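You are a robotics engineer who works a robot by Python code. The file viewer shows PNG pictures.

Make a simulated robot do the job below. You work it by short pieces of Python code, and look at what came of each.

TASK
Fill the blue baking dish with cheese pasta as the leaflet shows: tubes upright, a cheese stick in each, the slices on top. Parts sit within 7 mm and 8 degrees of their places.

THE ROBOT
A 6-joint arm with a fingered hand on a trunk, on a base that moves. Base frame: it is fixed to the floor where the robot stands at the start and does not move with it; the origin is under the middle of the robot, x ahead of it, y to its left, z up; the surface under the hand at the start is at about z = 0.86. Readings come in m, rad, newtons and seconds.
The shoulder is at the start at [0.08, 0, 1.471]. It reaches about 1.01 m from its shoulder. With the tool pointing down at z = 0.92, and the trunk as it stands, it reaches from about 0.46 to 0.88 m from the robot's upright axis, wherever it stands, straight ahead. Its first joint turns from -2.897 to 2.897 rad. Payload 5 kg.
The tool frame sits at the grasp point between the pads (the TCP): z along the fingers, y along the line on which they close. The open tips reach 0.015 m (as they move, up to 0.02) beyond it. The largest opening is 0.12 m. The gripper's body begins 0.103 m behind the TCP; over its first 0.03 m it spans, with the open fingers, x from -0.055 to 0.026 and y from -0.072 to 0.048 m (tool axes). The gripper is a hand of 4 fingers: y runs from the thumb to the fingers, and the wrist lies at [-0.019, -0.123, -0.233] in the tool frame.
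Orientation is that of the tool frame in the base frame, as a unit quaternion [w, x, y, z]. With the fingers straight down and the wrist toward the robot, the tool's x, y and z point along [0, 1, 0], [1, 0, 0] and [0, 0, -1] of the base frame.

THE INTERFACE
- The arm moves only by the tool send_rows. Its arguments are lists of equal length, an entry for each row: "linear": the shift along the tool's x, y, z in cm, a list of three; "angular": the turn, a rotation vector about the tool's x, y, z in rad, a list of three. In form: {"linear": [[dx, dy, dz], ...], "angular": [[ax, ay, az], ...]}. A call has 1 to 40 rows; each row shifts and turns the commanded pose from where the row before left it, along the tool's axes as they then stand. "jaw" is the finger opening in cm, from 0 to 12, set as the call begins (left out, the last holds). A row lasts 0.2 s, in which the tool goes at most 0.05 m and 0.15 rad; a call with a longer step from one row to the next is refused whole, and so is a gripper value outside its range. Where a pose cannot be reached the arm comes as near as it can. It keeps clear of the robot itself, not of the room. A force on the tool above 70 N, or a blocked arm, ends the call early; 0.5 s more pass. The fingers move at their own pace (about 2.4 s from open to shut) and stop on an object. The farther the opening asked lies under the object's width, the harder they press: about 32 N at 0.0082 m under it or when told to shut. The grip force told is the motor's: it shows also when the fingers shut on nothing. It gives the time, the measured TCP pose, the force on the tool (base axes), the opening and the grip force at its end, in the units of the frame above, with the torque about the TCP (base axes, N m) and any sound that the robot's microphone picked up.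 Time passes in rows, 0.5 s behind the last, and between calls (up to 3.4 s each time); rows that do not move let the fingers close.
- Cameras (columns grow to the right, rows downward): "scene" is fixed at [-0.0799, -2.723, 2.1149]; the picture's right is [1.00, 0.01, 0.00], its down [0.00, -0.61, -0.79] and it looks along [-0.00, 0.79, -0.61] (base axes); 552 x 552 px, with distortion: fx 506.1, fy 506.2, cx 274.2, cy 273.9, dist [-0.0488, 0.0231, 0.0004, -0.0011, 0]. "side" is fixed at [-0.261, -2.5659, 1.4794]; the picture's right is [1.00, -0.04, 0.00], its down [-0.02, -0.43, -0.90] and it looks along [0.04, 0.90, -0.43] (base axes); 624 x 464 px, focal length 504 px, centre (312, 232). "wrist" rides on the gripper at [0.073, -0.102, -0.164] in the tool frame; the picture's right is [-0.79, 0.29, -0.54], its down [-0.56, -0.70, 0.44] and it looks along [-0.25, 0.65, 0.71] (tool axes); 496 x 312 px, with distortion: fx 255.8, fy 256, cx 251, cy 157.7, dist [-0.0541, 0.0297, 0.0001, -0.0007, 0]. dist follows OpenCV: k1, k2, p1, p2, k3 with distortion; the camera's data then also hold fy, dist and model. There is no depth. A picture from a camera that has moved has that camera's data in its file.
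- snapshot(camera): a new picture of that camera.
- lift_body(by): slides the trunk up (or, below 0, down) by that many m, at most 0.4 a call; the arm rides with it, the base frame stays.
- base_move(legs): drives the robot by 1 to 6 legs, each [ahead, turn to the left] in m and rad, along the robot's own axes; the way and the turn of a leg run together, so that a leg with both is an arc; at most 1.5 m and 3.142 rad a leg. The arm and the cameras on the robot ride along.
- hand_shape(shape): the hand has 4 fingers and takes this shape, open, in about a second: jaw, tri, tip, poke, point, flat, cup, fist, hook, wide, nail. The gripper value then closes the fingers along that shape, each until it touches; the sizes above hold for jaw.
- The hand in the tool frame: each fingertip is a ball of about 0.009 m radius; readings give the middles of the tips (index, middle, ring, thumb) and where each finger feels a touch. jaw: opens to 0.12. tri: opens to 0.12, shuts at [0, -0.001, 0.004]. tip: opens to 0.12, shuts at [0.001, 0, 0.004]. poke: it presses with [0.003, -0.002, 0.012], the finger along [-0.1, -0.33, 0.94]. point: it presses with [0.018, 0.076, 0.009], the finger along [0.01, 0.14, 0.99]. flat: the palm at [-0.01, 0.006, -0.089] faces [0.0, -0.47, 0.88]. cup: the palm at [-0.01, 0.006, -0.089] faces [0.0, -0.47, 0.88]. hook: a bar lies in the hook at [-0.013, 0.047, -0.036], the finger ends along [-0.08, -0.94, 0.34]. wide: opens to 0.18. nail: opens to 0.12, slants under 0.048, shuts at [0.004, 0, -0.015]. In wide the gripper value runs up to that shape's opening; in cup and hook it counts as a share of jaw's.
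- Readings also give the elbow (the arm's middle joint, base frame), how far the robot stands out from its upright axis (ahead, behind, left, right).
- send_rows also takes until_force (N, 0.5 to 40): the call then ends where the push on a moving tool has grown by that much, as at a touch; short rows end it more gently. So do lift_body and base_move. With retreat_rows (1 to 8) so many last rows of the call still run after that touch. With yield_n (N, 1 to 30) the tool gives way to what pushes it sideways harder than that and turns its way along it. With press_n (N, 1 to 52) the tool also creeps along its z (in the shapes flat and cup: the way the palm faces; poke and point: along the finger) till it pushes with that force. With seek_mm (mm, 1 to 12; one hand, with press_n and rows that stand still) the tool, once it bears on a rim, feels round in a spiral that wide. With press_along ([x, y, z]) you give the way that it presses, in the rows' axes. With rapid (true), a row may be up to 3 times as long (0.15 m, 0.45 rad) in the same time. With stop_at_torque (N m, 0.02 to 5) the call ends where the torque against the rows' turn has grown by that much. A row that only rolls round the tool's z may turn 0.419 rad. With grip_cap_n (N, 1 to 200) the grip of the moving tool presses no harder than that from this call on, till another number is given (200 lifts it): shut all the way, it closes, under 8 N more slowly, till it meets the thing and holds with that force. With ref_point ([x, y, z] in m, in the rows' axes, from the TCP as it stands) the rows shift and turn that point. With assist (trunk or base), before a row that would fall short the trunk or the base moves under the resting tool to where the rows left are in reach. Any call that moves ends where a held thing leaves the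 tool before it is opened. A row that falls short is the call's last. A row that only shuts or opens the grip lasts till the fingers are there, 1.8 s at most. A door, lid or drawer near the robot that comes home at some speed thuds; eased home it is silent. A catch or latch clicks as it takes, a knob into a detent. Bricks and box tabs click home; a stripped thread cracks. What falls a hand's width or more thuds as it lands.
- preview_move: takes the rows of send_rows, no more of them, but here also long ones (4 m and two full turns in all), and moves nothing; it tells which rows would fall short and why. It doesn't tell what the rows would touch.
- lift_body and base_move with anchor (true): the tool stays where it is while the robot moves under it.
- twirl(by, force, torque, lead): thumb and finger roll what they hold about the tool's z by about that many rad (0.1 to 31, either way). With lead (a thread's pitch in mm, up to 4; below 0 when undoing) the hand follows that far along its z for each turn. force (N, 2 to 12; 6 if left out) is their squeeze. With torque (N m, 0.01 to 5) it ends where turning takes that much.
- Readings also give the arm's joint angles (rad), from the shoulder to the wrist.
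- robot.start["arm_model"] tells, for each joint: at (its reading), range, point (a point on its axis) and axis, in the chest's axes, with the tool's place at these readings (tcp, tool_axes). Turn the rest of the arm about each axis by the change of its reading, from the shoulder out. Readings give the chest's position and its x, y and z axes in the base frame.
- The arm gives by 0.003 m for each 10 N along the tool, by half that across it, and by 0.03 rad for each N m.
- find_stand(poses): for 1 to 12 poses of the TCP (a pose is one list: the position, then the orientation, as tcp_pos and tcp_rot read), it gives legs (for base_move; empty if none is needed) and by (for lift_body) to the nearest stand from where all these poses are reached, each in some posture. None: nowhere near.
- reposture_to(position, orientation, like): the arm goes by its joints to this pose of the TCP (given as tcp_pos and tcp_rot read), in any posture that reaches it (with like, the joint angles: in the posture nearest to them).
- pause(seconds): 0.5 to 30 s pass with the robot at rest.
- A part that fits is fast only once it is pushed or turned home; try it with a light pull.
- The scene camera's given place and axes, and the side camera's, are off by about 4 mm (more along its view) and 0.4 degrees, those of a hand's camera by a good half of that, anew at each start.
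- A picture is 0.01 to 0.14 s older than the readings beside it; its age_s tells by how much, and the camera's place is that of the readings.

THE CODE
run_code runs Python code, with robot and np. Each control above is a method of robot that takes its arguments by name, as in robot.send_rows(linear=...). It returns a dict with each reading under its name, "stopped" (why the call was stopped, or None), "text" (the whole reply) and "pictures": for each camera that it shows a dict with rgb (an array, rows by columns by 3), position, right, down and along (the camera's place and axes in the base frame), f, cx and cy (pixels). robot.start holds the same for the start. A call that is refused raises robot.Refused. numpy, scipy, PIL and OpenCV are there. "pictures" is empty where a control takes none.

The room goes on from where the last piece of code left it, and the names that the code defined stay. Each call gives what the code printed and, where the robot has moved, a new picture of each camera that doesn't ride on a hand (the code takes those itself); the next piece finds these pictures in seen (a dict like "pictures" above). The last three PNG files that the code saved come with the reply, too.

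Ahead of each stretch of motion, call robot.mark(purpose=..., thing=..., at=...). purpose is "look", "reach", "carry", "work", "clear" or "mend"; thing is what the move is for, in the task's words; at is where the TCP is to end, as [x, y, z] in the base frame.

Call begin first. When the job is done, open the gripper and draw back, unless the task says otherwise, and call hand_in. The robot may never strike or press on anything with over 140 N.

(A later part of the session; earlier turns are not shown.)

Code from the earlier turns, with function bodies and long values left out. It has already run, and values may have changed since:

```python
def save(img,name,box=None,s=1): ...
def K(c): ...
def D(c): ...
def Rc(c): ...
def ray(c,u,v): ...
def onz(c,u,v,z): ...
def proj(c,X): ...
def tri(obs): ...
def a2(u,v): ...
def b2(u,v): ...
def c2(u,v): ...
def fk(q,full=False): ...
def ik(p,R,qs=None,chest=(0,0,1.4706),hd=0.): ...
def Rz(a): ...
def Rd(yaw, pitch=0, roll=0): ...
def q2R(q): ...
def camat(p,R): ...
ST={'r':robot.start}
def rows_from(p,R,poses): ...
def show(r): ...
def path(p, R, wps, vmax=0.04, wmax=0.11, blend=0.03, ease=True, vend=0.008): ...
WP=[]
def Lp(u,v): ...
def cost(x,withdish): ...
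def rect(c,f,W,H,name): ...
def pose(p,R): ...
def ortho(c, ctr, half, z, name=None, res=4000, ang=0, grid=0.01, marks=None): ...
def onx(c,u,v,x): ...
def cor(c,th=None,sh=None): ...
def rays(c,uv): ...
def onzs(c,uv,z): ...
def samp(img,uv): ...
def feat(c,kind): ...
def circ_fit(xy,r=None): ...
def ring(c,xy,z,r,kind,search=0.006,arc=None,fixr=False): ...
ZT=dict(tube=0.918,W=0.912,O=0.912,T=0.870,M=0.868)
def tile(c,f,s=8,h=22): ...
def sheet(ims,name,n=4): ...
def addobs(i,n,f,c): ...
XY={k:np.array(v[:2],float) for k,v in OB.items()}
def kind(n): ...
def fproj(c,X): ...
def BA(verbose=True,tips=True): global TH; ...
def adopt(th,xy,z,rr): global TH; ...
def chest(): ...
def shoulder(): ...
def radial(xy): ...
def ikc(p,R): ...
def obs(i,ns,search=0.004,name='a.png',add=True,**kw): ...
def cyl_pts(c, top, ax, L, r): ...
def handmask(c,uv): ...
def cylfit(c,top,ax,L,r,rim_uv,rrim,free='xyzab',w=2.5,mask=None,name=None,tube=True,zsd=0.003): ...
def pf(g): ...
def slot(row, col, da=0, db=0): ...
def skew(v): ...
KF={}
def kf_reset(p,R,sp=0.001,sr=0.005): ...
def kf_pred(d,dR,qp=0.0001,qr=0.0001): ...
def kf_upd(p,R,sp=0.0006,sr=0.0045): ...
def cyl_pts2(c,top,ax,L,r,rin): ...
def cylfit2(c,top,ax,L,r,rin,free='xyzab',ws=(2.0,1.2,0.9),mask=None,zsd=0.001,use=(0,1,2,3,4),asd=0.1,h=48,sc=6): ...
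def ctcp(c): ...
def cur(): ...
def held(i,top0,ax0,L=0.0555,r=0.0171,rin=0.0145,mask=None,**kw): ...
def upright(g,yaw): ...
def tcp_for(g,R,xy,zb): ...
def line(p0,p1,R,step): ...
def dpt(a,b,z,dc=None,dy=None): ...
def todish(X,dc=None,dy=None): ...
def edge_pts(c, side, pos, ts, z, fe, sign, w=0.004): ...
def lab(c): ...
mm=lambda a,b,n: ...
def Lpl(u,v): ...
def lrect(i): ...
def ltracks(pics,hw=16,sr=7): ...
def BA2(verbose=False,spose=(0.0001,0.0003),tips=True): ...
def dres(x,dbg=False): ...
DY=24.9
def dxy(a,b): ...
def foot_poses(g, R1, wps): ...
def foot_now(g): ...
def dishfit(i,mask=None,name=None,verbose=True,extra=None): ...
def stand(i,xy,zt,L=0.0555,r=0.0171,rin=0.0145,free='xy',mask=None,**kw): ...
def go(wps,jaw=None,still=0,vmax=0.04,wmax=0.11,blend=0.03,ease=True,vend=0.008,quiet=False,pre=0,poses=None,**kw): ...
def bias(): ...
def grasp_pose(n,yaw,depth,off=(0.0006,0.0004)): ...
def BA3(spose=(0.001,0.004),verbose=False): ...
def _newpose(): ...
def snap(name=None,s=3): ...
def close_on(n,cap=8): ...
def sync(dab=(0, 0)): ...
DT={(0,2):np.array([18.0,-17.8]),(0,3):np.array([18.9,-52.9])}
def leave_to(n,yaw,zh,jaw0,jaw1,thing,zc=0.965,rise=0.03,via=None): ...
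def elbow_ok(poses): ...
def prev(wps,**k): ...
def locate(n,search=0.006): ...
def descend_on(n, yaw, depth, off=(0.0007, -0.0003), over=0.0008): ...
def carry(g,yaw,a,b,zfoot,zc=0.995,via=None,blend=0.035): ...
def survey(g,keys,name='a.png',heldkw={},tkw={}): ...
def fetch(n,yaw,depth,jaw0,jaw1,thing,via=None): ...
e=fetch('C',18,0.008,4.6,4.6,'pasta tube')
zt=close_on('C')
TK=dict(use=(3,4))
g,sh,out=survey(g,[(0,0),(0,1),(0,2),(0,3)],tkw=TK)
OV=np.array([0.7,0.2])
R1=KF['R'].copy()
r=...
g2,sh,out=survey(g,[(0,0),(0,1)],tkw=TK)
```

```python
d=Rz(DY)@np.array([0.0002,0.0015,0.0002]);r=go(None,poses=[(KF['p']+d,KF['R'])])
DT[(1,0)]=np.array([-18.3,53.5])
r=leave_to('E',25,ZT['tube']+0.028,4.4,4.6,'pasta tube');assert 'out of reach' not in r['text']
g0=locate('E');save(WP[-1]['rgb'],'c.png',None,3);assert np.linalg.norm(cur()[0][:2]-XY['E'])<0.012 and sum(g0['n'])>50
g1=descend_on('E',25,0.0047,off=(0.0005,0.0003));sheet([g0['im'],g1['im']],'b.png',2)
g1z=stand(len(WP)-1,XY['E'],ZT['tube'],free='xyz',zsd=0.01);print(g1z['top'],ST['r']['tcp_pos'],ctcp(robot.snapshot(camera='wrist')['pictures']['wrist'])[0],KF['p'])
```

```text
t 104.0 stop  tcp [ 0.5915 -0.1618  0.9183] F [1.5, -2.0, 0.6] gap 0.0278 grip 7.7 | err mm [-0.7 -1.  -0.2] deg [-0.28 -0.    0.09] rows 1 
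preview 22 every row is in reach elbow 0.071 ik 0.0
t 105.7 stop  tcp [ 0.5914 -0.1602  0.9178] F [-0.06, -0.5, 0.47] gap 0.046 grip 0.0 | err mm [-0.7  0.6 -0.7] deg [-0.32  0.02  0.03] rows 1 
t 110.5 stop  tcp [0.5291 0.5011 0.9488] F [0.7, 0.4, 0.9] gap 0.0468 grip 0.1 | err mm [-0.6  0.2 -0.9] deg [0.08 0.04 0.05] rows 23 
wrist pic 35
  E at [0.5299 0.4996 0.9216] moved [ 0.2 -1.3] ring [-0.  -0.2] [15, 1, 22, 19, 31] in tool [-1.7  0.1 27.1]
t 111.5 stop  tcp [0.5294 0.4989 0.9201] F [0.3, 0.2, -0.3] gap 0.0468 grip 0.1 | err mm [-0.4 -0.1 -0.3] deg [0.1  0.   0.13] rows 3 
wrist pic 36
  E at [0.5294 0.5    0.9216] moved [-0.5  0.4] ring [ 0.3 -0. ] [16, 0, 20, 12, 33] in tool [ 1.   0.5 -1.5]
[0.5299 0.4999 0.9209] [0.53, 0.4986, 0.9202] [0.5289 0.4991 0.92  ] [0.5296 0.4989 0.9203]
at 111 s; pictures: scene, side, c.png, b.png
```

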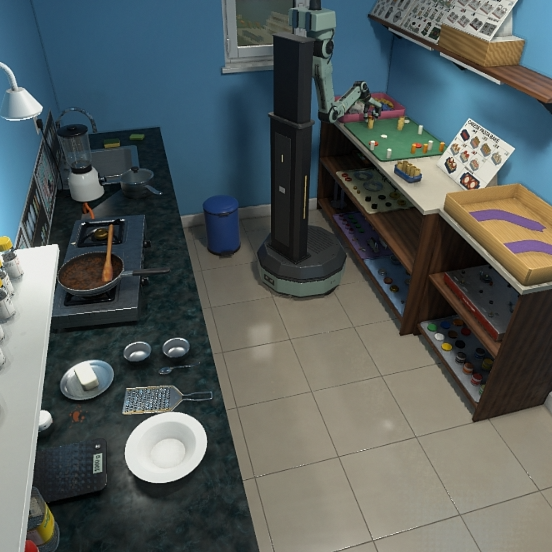

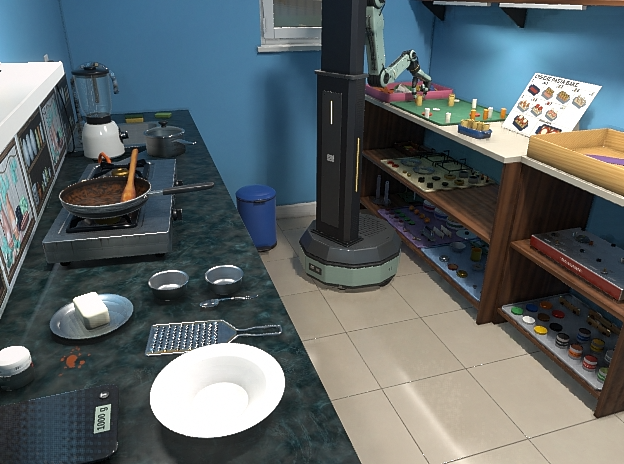

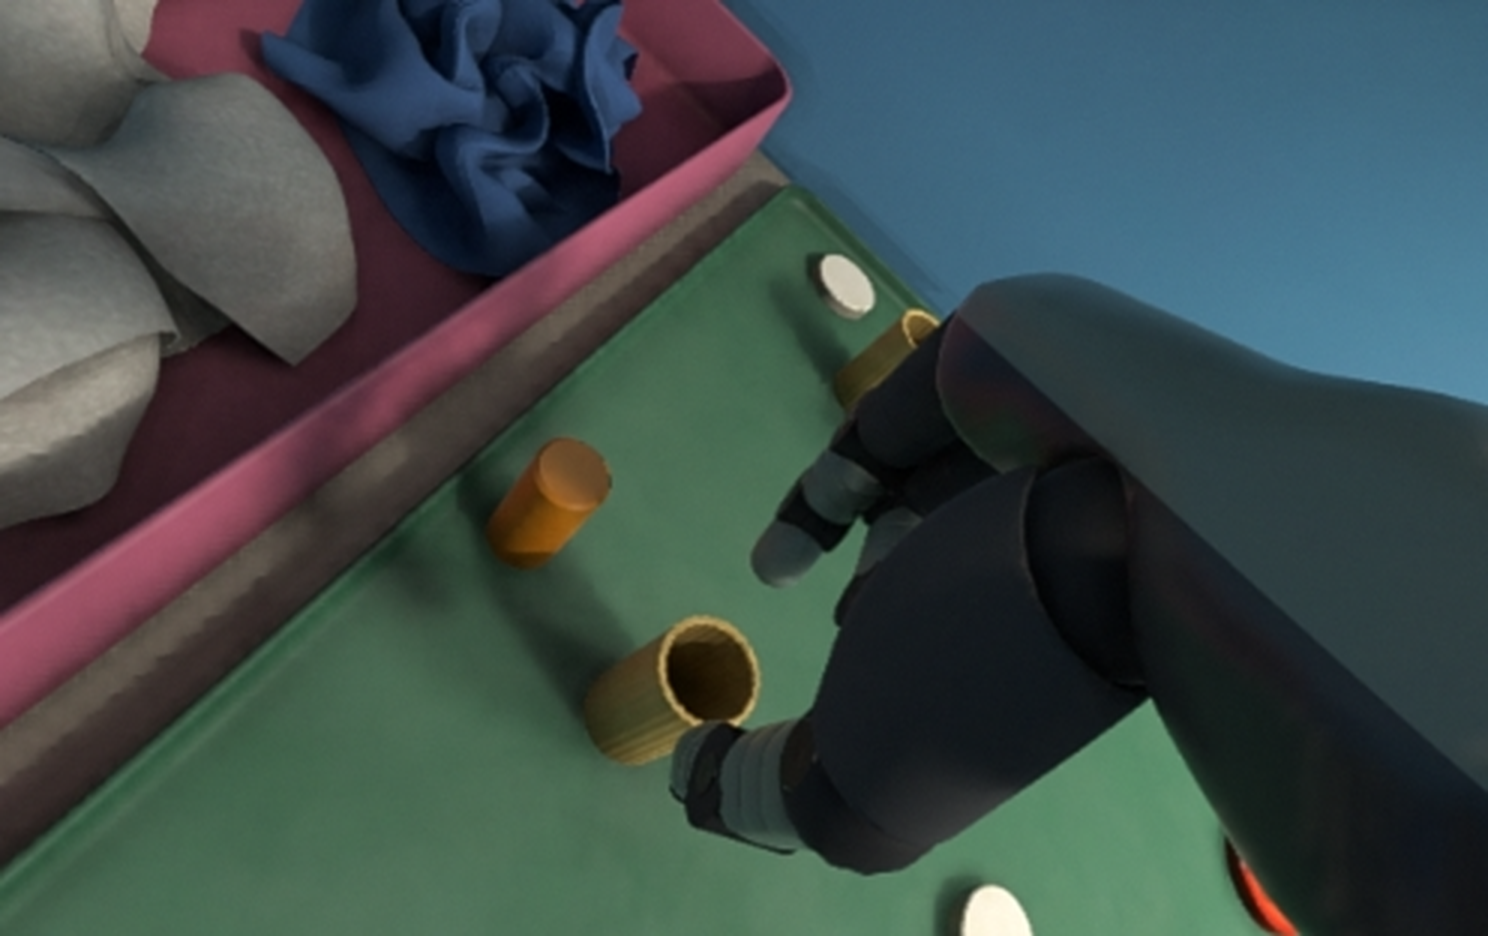

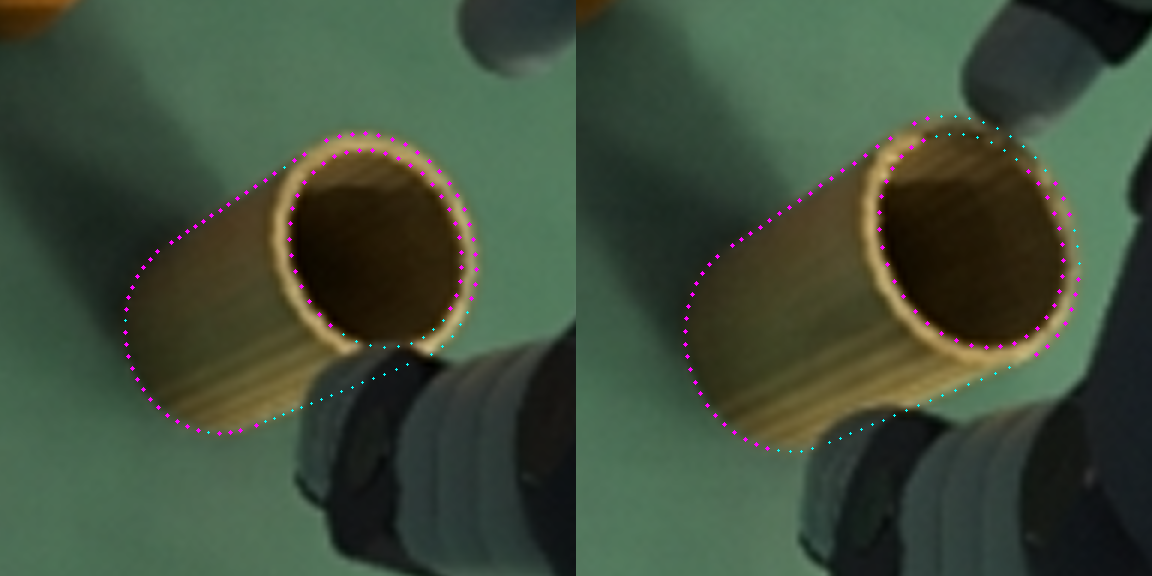

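```python
XY['O4']=onz(cor(WP[35]),*c2(574,473),ZT['O'])[:2]
g4=stand(35,XY['O4'],ZT['O'],L=0.0505,r=0.0125,rin=0,free='xyLr');pf(g4);XY['O4']=g4['top'][:2].copy()
for i,n in[(4,'W1'),(5,'W1'),(1,'O3'),(27,'O3')]: pf(stand(i,XY[n],ZT['O'],L=0.0505,r=0.0125,rin=0,free='xyLr',ws=(3,2,1.2,0.9)))
zt=close_on('E');c=snap();g=held(len(WP)-1,[0.0005,-0.001,zt],[0,0,1]);print(ST['r']['fingertips'])
assert abs(g['ta'][0])<0.06 and abs(g['ta'][1])<0.07 and ST['r']['finger_gap']>0.025
r,R1=carry(g,-20,-18.3,7,0.932,zc=1.0)
g,sh,out=survey(g,[(0,0),(0,1),(0,2),(1,0)],tkw=TK);print(r['fingertips'],r.get('touch'))
```

```text
{'top': array([0.5352, 0.5723, 0.9164]), 'ax': array([ 0.,  0., -1.]), 'L': np.float64(0.0488), 'r': np.float64(0.0125), 'ri': np.int64(0), 'bot': array([0.5352, 0.5723, 0.8675]), 'n': [16, 16, 24, 24, 16], 'rms': np.float64(0.1922)}
{'top': array([0.835 , 0.4056, 0.9164]), 'ax': array([ 0.,  0., -1.]), 'L': np.float64(0.0487), 'r': np.float64(0.0126), 'ri': np.int64(0), 'bot': array([0.835 , 0.4056, 0.8677]), 'n': [13, 16, 24, 22, 19], 'rms': np.float64(0.1055)}
{'top': array([0.8354, 0.4057, 0.9164]), 'ax': array([ 0.,  0., -1.]), 'L': np.float64(0.049), 'r': np.float64(0.0126), 'ri': np.int64(0), 'bot': array([0.8354, 0.4057, 0.8673]), 'n': [10, 16, 23, 22, 19], 'rms': np.float64(0.1146)}
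{'top': array([0.7255, 0.1032, 0.9164]), 'ax': array([ 0.,  0., -1.]), 'L': np.float64(0.0478), 'r': np.float64(0.0125), 'ri': np.int64(0), 'bot': array([0.7255, 0.1032, 0.8686]), 'n': [16, 16, 24, 24, 18], 'rms': np.float64(0.1034)}
{'top': array([0.7269, 0.1031, 0.9164]), 'ax': array([ 0.,  0., -1.]), 'L': np.float64(0.0494), 'r': np.float64(0.0124), 'ri': np.int64(0), 'bot': array([0.7269, 0.1031, 0.8669]), 'n': [15, 16, 24, 24, 18], 'rms': np.float64(0.1904)}
t 113.2 stop  tcp [0.5295 0.4989 0.9202] F [0.01, 0.17, 0.17] gap 0.0273 grip 8.3 | err mm [-0.2 -0.  -0. ] deg [ 0.12 -0.02  0.13] rows 1 
 touch [[0.0008, 0.0159, 0.0046], None, None, [-0.0004, -0.0171, 0.0027]]
wrist pic 37
 held: top [ 1.3 -1.8 -1.6] bot [ 0.9 -0.1 53.8] tilt [-0.4  1.8] world bot [0.529  0.4998 0.8664] [15, 0, 20, 16, 29] 0.18
[[0.0006, 0.0216, 0.0049], [-0.0112, -0.0038, -0.0633], [-0.0331, -0.0081, -0.0731], [-0.0001, -0.0245, 0.004]]
preview 24 every row is in reach elbow 0.093 ik 0.0
t 118.7 stop  tcp [ 0.6121 -0.2042  0.9869] F [0.1, 0.4, -0.2] gap 0.0271 grip 8.2 | err mm [1.  0.4 1.1] deg [-0.13 -0.16  0.16] rows 25 
wrist pic 38
 held: top [ 1.6 -1.3 -1.2] bot [ 0.9 -0.  54.3] tilt [-0.7  1.4] world bot [ 0.6111 -0.2025  0.9326] [15, 0, 24, 15, 29] 0.11
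 dish 38 shift ab mm [ 0.67 -0.06] yaw -0.07 sd [0.1  0.17 0.12] {('a', 1, False): (10, 0.09), ('a', -1, False): (15, 0.07), ('b', 1, True): (10, 0.09), ('b', -1, True): (2, 0.35)}
  tube (0, 0) rel dish [18.  53.5] was [17.9 53.1] [0, 0, 0, 24, 40] 0.21
  tube (0, 1) rel dish [18.4 15.2] was [17.2 16.8] [0, 0, 0, 23, 40] 0.19
  tube (0, 2) rel dish [ 18.3 -18.7] was [ 17.7 -18.6] [0, 0, 0, 16, 33] 0.18
  tube (1, 0) rel dish [-18.2  53.7] was [-18.3  53.5] [0, 0, 0, 24, 40] 0.19
  held foot rel dish [-17.7   6.8] 0.9326 top [-17.4   6.9]
[[0.0006, 0.0216, 0.0049], [-0.0104, -0.0026, -0.0682], [-0.0332, -0.0049, -0.0778], [-0.0001, -0.0245, 0.004]] [[0.0013, 0.0162, 0.0047], None, None, [0.0002, -0.0171, 0.0032]]
at 119 s; pictures: scene, side, c.png, a.png
```

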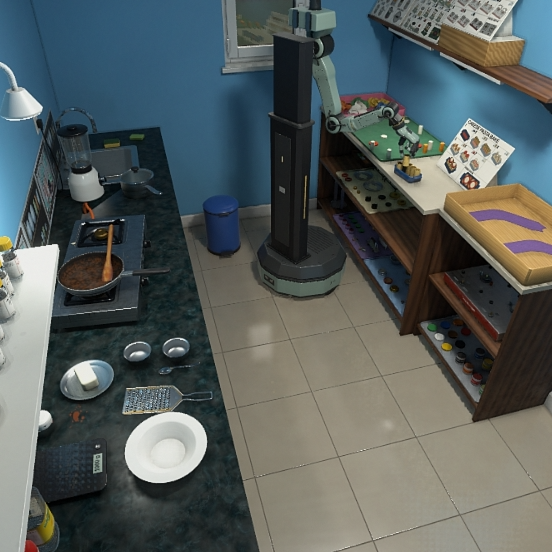

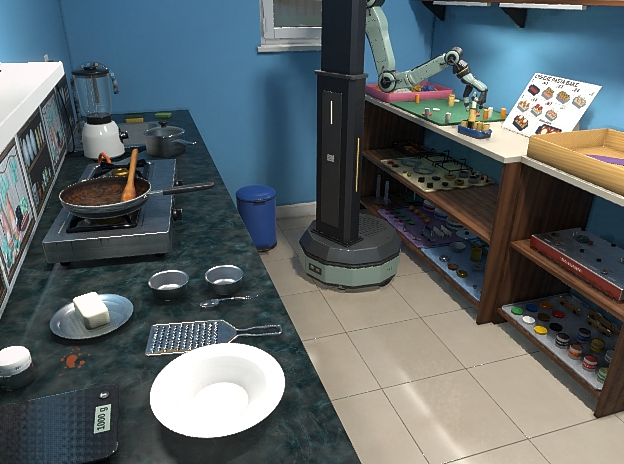

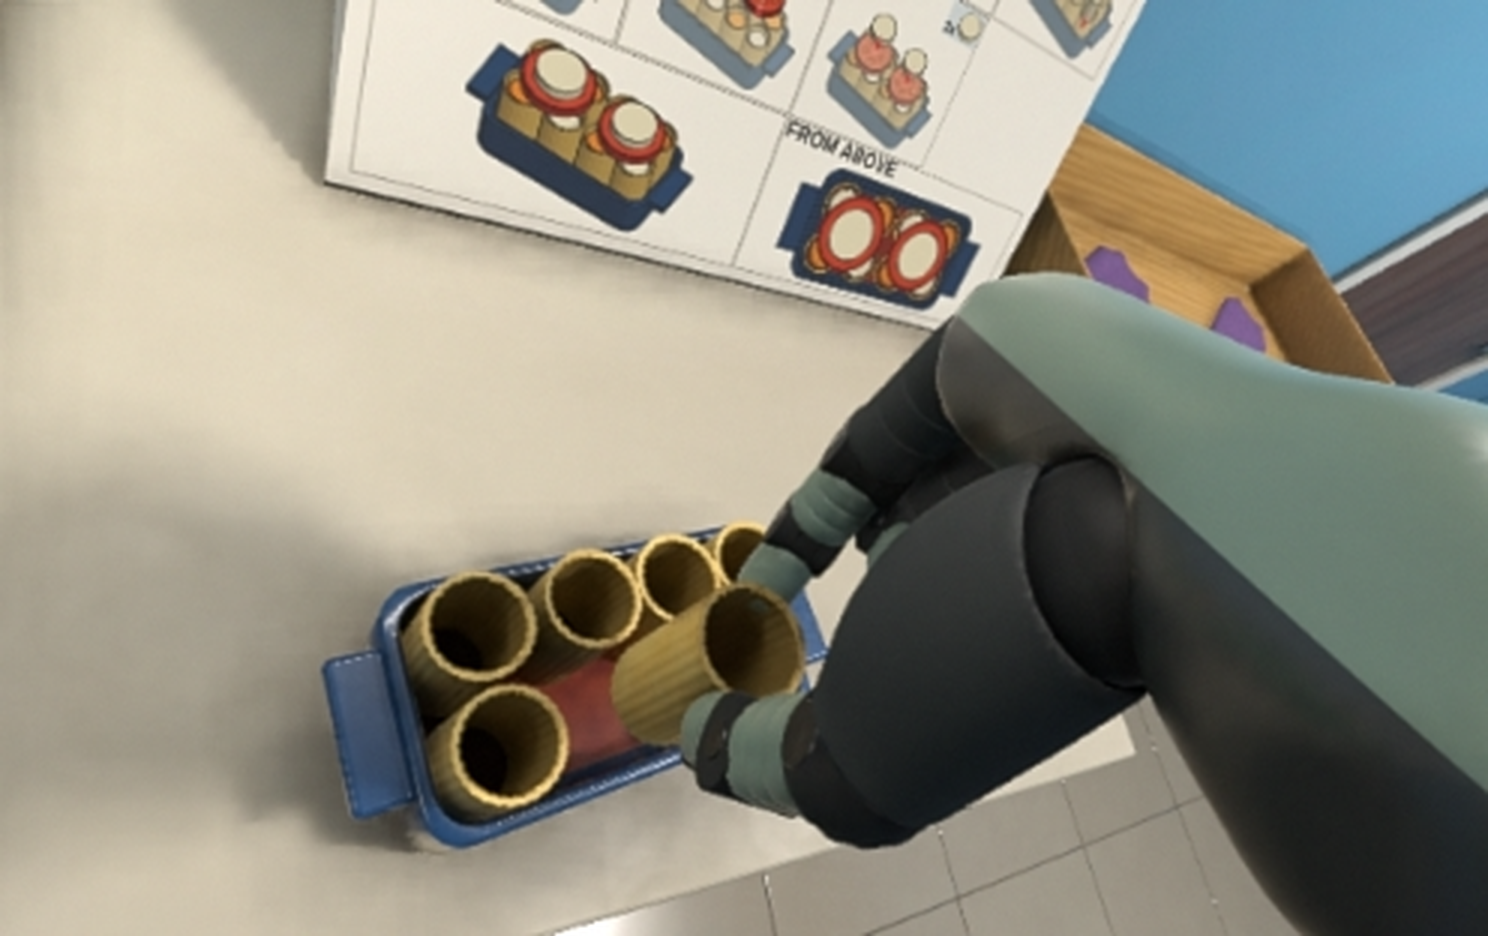

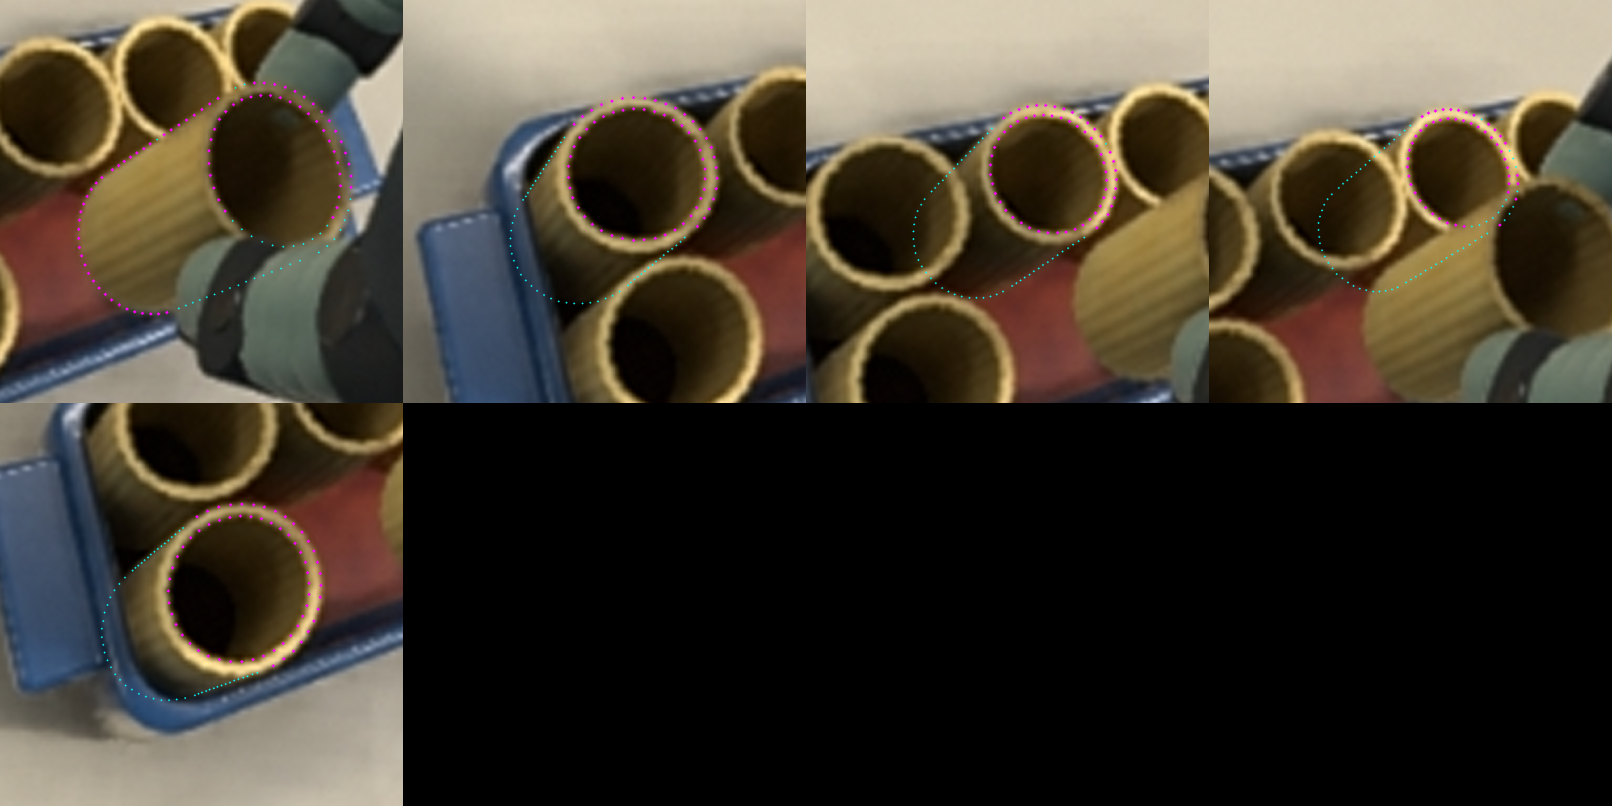

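```python
DT.update(out);LS=0.0495
OV=np.array([0.4,0.0])
sync(sh-OV);R1=upright(g,-21)
r=go(None,poses=foot_poses(g,R1,[(-18.6,6.8,0.919,0.005),(-17,7,0.905,0.005),(-17,7.5,0.897,0.005),(-18.2,18,0.886,0.005),(-18.2,18.2,0.8785,0.003)]),until_force=1.5)
print(r['stopped'],foot_now(g))
g2,sh,out=survey(g,[(0,0),(0,1),(1,0)],tkw=TK)
```

```text
t 122.2 stop  tcp [ 0.6053 -0.194   0.9319] F [0.0, -0.1, -1.3] gap 0.0271 grip 7.8 | err mm [-0.5  0.5 -0.9] deg [0.05 0.01 0.01] rows 15 
None [-18.4571  18.8848   0.8776]
wrist pic 39
 held: top [ 1.7 -1.4 -1.4] bot [ 1.6 -0.8 54.1] tilt [-0.1  0.7] world bot [ 0.6042 -0.1912  0.8778] [10, 0, 5, 19, 29] 0.2
 dish 39 shift ab mm [-0.71 -0.13] yaw -0.06 sd [0.17 0.19 0.22] {('a', 1, False): (6, -0.04), ('a', -1, False): (5, -0.07), ('b', 1, True): (10, 0.04)}
  tube (0, 0) rel dish [18.  53.5] was [18.  53.5] [0, 0, 0, 23, 40] 0.18
  tube (0, 1) rel dish [18.7 15.4] was [18.4 15.2] [0, 0, 0, 15, 40] 0.18
  tube (1, 0) rel dish [-18.   53.7] was [-18.2  53.7] [0, 0, 0, 17, 37] 0.19
  held foot rel dish [-17.8  20. ] 0.8778 top [-17.8  19.1]
at 122 s; pictures: scene, side, c.png, a.png
```

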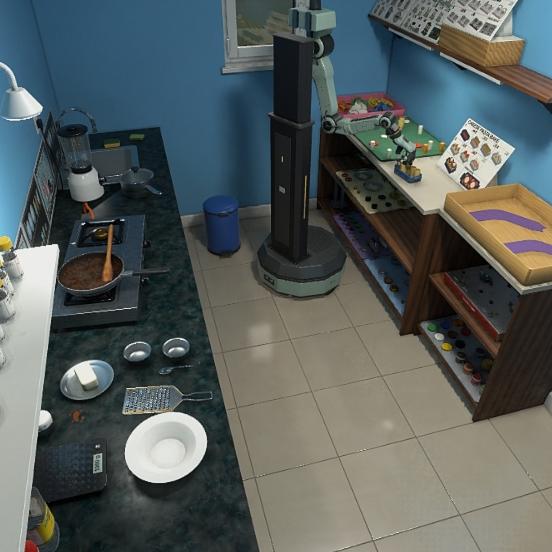

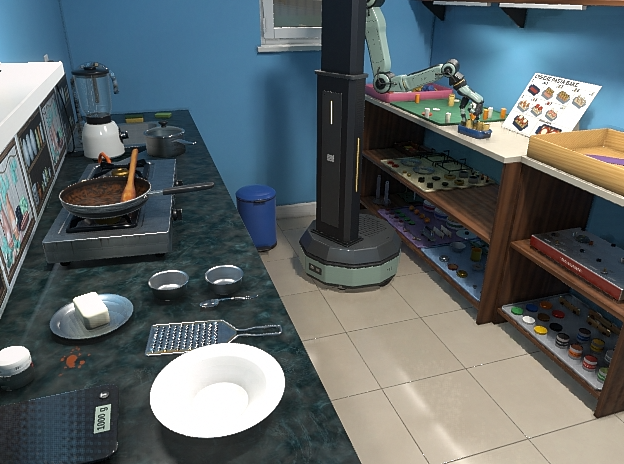

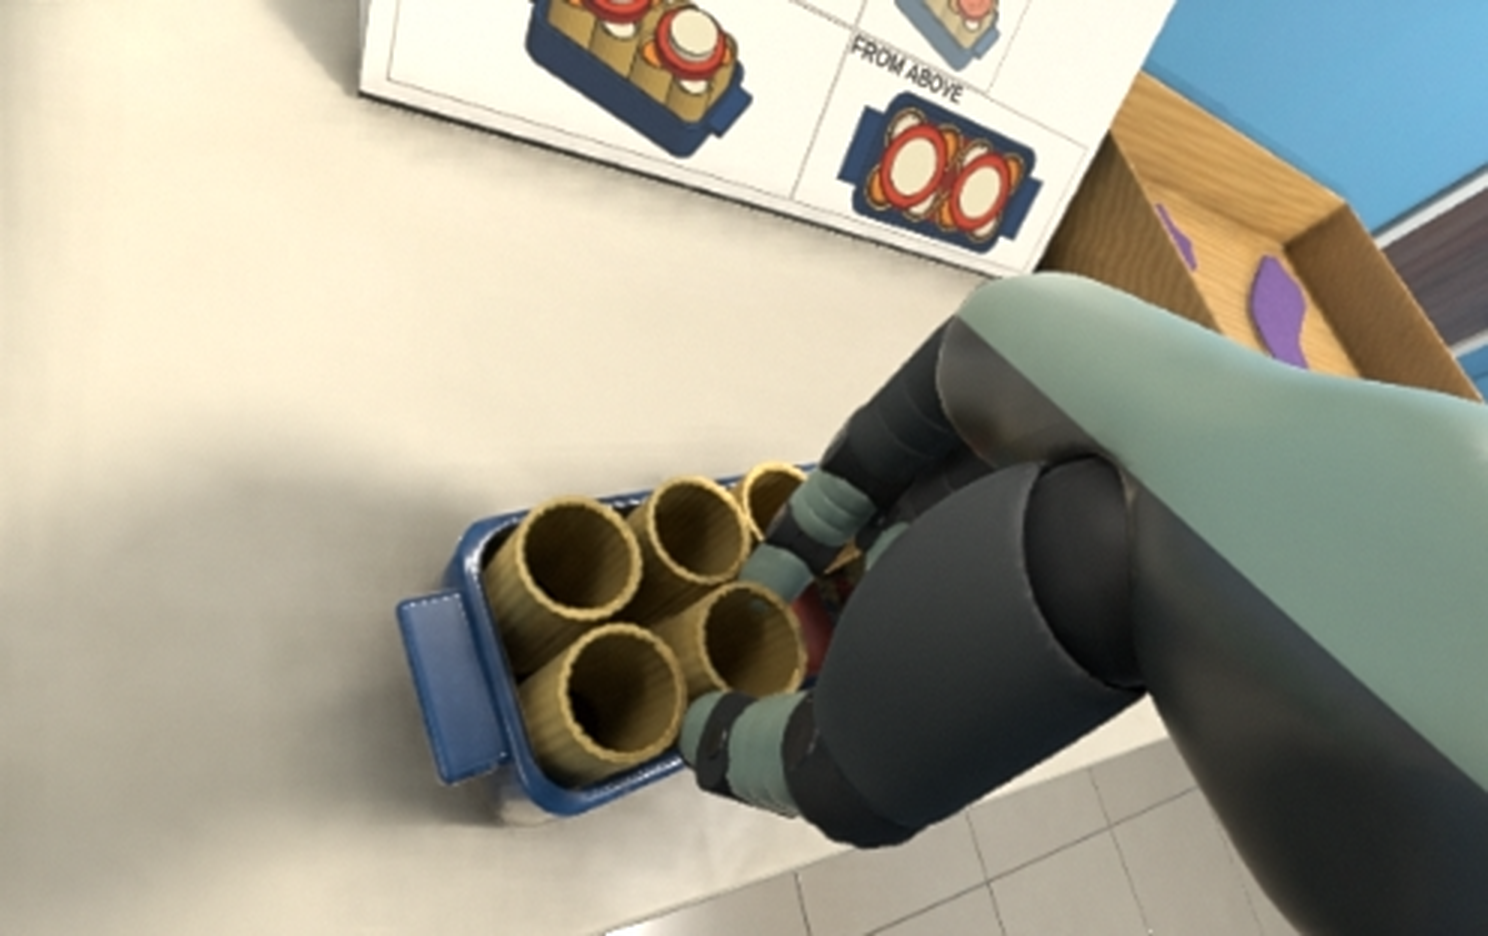

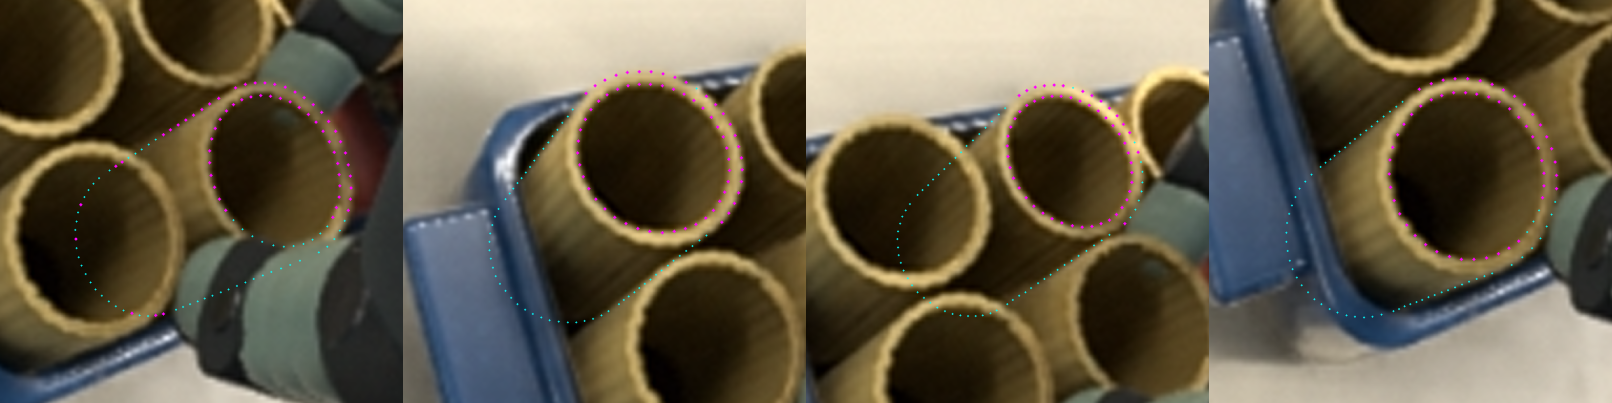

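```python
DT.update(out);DT[(1,1)]=np.array([-17.8,19.1])
robot.mark(purpose='clear',thing='pasta tube',at=(KF['p']+[0,0,0.03]).tolist())
r=go([],still=1,jaw=3.8);print(r['text'])
_,sh,out=survey(None,[(0,0),(0,1),(1,0),(1,1)],tkw=dict(use=(3,4),ws=(3,2,1.2,0.9)))
```

```text
t 123.5 stop  tcp [ 0.6057 -0.1941  0.932 ] F [-0.2, -0.19, 0.09] gap 0.0357 grip 0.0 | err mm [ 0.1  0.1 -0.3] deg [ 0.04 -0.03 -0.  ] rows 1 
t: 123.5
tcp_pos: [0.606, -0.1933, 0.9323]
tcp_rot: [-0.013, 0.824, 0.567, -0.001]
ft_force: [-0.3, 0.7, 0.0]
mean force: [-0.2, -0.19, 0.09]
wrist_torque: [-0.01, -0.03, 0.0]
finger_gap: 0.0357
grip_force: 0.0
shape: tip
fingertips: [[0.0016, 0.0282, 0.0048], [-0.0108, -0.0042, -0.0621], [-0.0336, -0.0072, -0.0713], [-0.0001, -0.0294, 0.0044]]
touch: [[0.0051, 0.0364, 0.008], -, -, -]
joint angles: [1.368, 0.155, 0.0, 1.803, 0.171, -1.36, -0.251]
elbow: [0.2222, 0.0275, 1.0754]
joints allow a turn about the tool's z of: [1.92, -1.745]
trunk travel left (down, up): [-0.75, 0.09]
robot x, y, heading: [0.0848, 0.0312, 0.73]
stands out: [0.296, 0.296, 0.338, 0.582]
chest position: [0.0826, 0.0315, 1.4712]
chest axes: [[0.7454, 0.6667, 0.0], [-0.6667, 0.7454, 0.0001], [0.0, -0.0001, 1.0]]
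wrist pic 40
 dish 40 shift ab mm [-0.48 -0.2 ] yaw -0.04 sd [0.25 0.21 0.33] {('a', 1, False): (5, -0.07), ('a', -1, False): (5, -0.06), ('b', 1, True): (10, 0.01)}
  tube (0, 0) rel dish [17.9 53.5] was [18.  53.5] [0, 0, 0, 23, 40] 0.19
  tube (0, 1) rel dish [18.6 15.5] was [18.7 15.4] [0, 0, 0, 14, 40] 0.2
  tube (1, 0) rel dish [-18.1  53.6] was [-18.   53.7] [0, 0, 0, 17, 37] 0.22
  tube (1, 1) rel dish [-17.9  19.2] was [-17.8  19.1] [0, 0, 0, 21, 38] 0.2
at 124 s; pictures: scene, side, c.png, a.png
```

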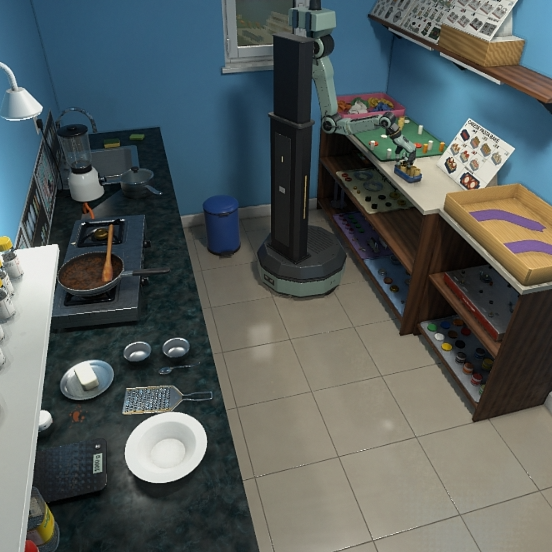

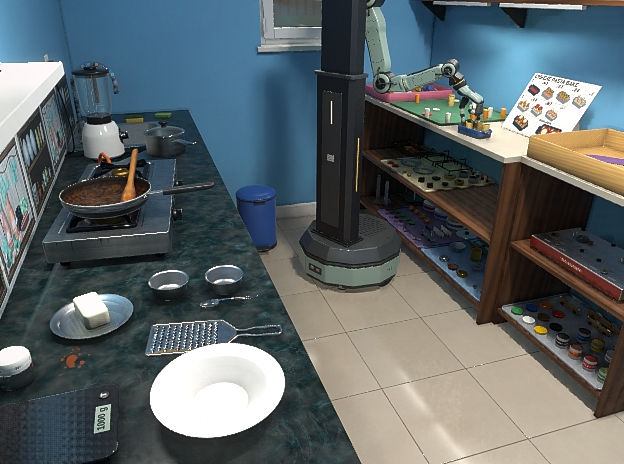

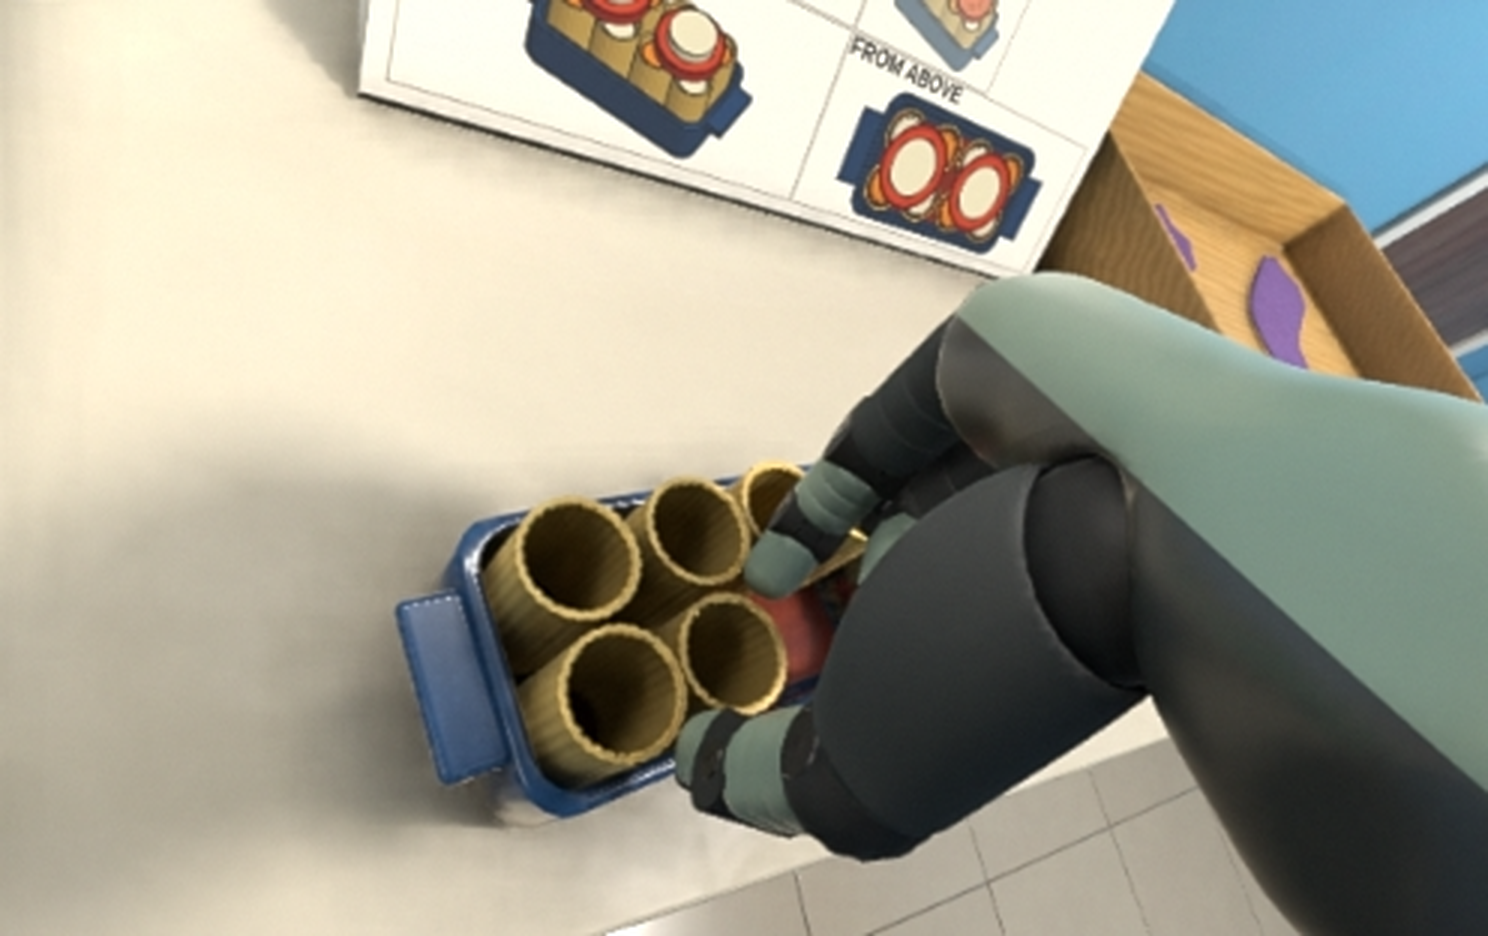

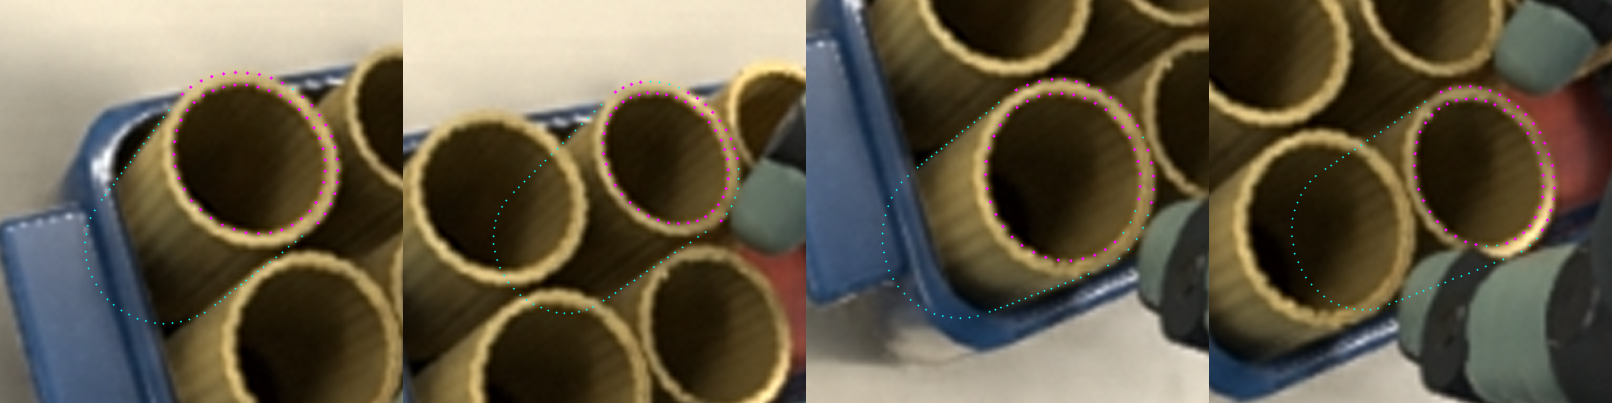

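```python
DT.update(out)
def goto_part(n,yaw,thing,zh=None,via=None,zc=0.965,rise=0.03,jaw=None):
    p,R=KF['p'].copy(),KF['R'].copy();R1=Rd(yaw);zh=ZT[kind(n)]+0.028 if zh is None else zh;tg=np.r_[XY[n],zh]
    wps=[((p[0],p[1],max(zc,p[2]+rise)),R)]+(via or [])+[((tg[0],tg[1],max(zc,zh+0.004)),R1),(tg,R1)]
    assert prev(wps,blend=0.02)
    robot.mark(purpose='reach',thing=thing,at=[*XY[n],ZT[kind(n)]-0.002]);ST['thing']=thing
    r=go(wps,blend=0.02,still=1,jaw=jaw);assert 'out of reach' not in r['text'];return r
def descend_on(n,yaw,depth,off=(0.0007,-0.0003),over=0.0006,jaw=None):
    a=np.radians(radial(XY[n])[0]);sync();KF['p']=KF['p']-over*np.array([-np.sin(a),np.cos(a),0])
    p1,R1=grasp_pose(n,yaw,depth,off);r=go([(p1,R1)],vmax=0.012,vend=0.006,jaw=jaw);return locate(n,0.004)
def fetch(n,yaw,depth,jaw1,thing,via=None,off=(0.0005,0.0)):
    goto_part(n,yaw,thing,via=via)
    g0=locate(n);assert np.linalg.norm(cur()[0][:2]-XY[n])<0.008 and sum(g0['n'])>40
    g1=descend_on(n,yaw,depth,off=off,jaw=jaw1);sheet([g0['im'],g1['im']],'b.png',2)
    p,R=cur();e=R.T@(g1['top']-p);return e
e=fetch('B',22,0.0047,4.7,'pasta tube');assert np.abs(e[:2]).max()<0.002 and -0.0035<e[2]<-0.0003
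zt=close_on('B');c=snap();g=held(len(WP)-1,[0.0005,-0.001,zt],[0,0,1])
assert abs(g['ta'][0])<0.06 and abs(g['ta'][1])<0.07 and ST['r']['finger_gap']>0.025
r,R1=carry(g,-21,-18.5,-27,0.932,zc=1.0)
g,sh,out=survey(g,[(0,0),(0,1),(0,2),(0,3),(1,0),(1,1)],tkw=TK);print(r['fingertips'],r.get('touch'))
```

```text
preview 22 every row is in reach elbow 0.101 ik 0.0
t 128.4 stop  tcp [0.7192 0.4813 0.9505] F [0.7, 0.2, 0.9] gap 0.0363 grip 0.0 | err mm [-1.2  0.8  0.8] deg [-0.27  0.06 -0.19] rows 23 
wrist pic 41
  B at [0.7196 0.48   0.9216] moved [-0.8 -0.5] ring [0. 0.] [15, 2, 24, 19, 30] in tool [-1.2 -0.  28.8]
t 129.5 stop  tcp [0.7197 0.4793 0.9189] F [0.0, -0.4, 0.5] gap 0.0425 grip 0.0 | err mm [-0.1 -0.2 -1.5] deg [-0.28  0.04 -0.17] rows 4 
wrist pic 42
  B at [0.7194 0.4799 0.9216] moved [-0.2 -0.1] ring [ 0.1 -0.1] [16, 0, 20, 13, 36] in tool [ 0.6 -0.1 -2.7]
t 130.6 stop  tcp [0.7197 0.4793 0.919 ] F [0.06, 0.3, 0.05] gap 0.0293 grip 7.5 | err mm [-0.  -0.1 -0.6] deg [-0.27  0.02 -0.16] rows 1 
 touch [[0.001, 0.0151, 0.0052], None, None, [0.001, -0.0182, 0.0033]]
wrist pic 43
 held: top [ 0.4 -2.7 -2.6] bot [ 0.8 -0.7 52.9] tilt [0.5 2.1] world bot [0.7188 0.4796 0.8662] [14, 0, 22, 16, 26] 0.15
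preview 24 every row is in reach elbow 0.106 ik 0.0
t 135.8 stop  tcp [ 0.6284 -0.2356  0.9834] F [-0.5, 0.2, -0.3] gap 0.027 grip 8.1 | err mm [ 2.2 -0.7 -1.4] deg [ 0.04 -0.16  0.14] rows 25 
wrist pic 44
 held: top [ 0.7 -1.9 -2.6] bot [ 1.1 -0.6 52.9] tilt [0.3 1.4] world bot [ 0.6264 -0.2341  0.9306] [14, 0, 24, 18, 28] 0.11
 dish 44 shift ab mm [ 0.75 -0.76] yaw 0.04 sd [0.07 0.11 0.09] {('a', 1, False): (11, -0.01), ('a', -1, False): (24, -0.01), ('b', 1, False): (6, 0.09), ('b', 1, True): (10, -0.16), ('b', -1, True): (1, -0.09)}
  tube (0, 0) rel dish [17.9 53.7] was [17.9 53.5] [0, 0, 0, 24, 40] 0.29
  tube (0, 1) rel dish [18.5 15.6] was [18.6 15.5] [0, 0, 0, 24, 40] 0.17
  tube (0, 2) rel dish [ 18.9 -18.5] was [ 18.3 -18.7] [0, 0, 0, 20, 40] 0.18
  tube (0, 3) rel dish [ 18.2 -52.3] was [ 18.3 -52.7] [0, 0, 0, 22, 35] 0.14
  tube (1, 0) rel dish [-18.2  53.8] was [-18.1  53.6] [0, 0, 0, 23, 39] 0.2
  tube (1, 1) rel dish [-17.9  19.5] was [-17.9  19.2] [0, 0, 0, 24, 40] 0.1
  held foot rel dish [-17.2 -27.7] 0.9306 top [-16.8 -28.1]
[[0.0004, 0.0228, 0.0047], [-0.0109, -0.0031, -0.0684], [-0.0329, -0.0045, -0.0781], [0.0006, -0.0252, 0.0043]] [[0.001, 0.0161, 0.0054], None, None, [0.0008, -0.0167, 0.0025]]
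at 136 s; pictures: scene, side, b.png, c.png, a.png
```

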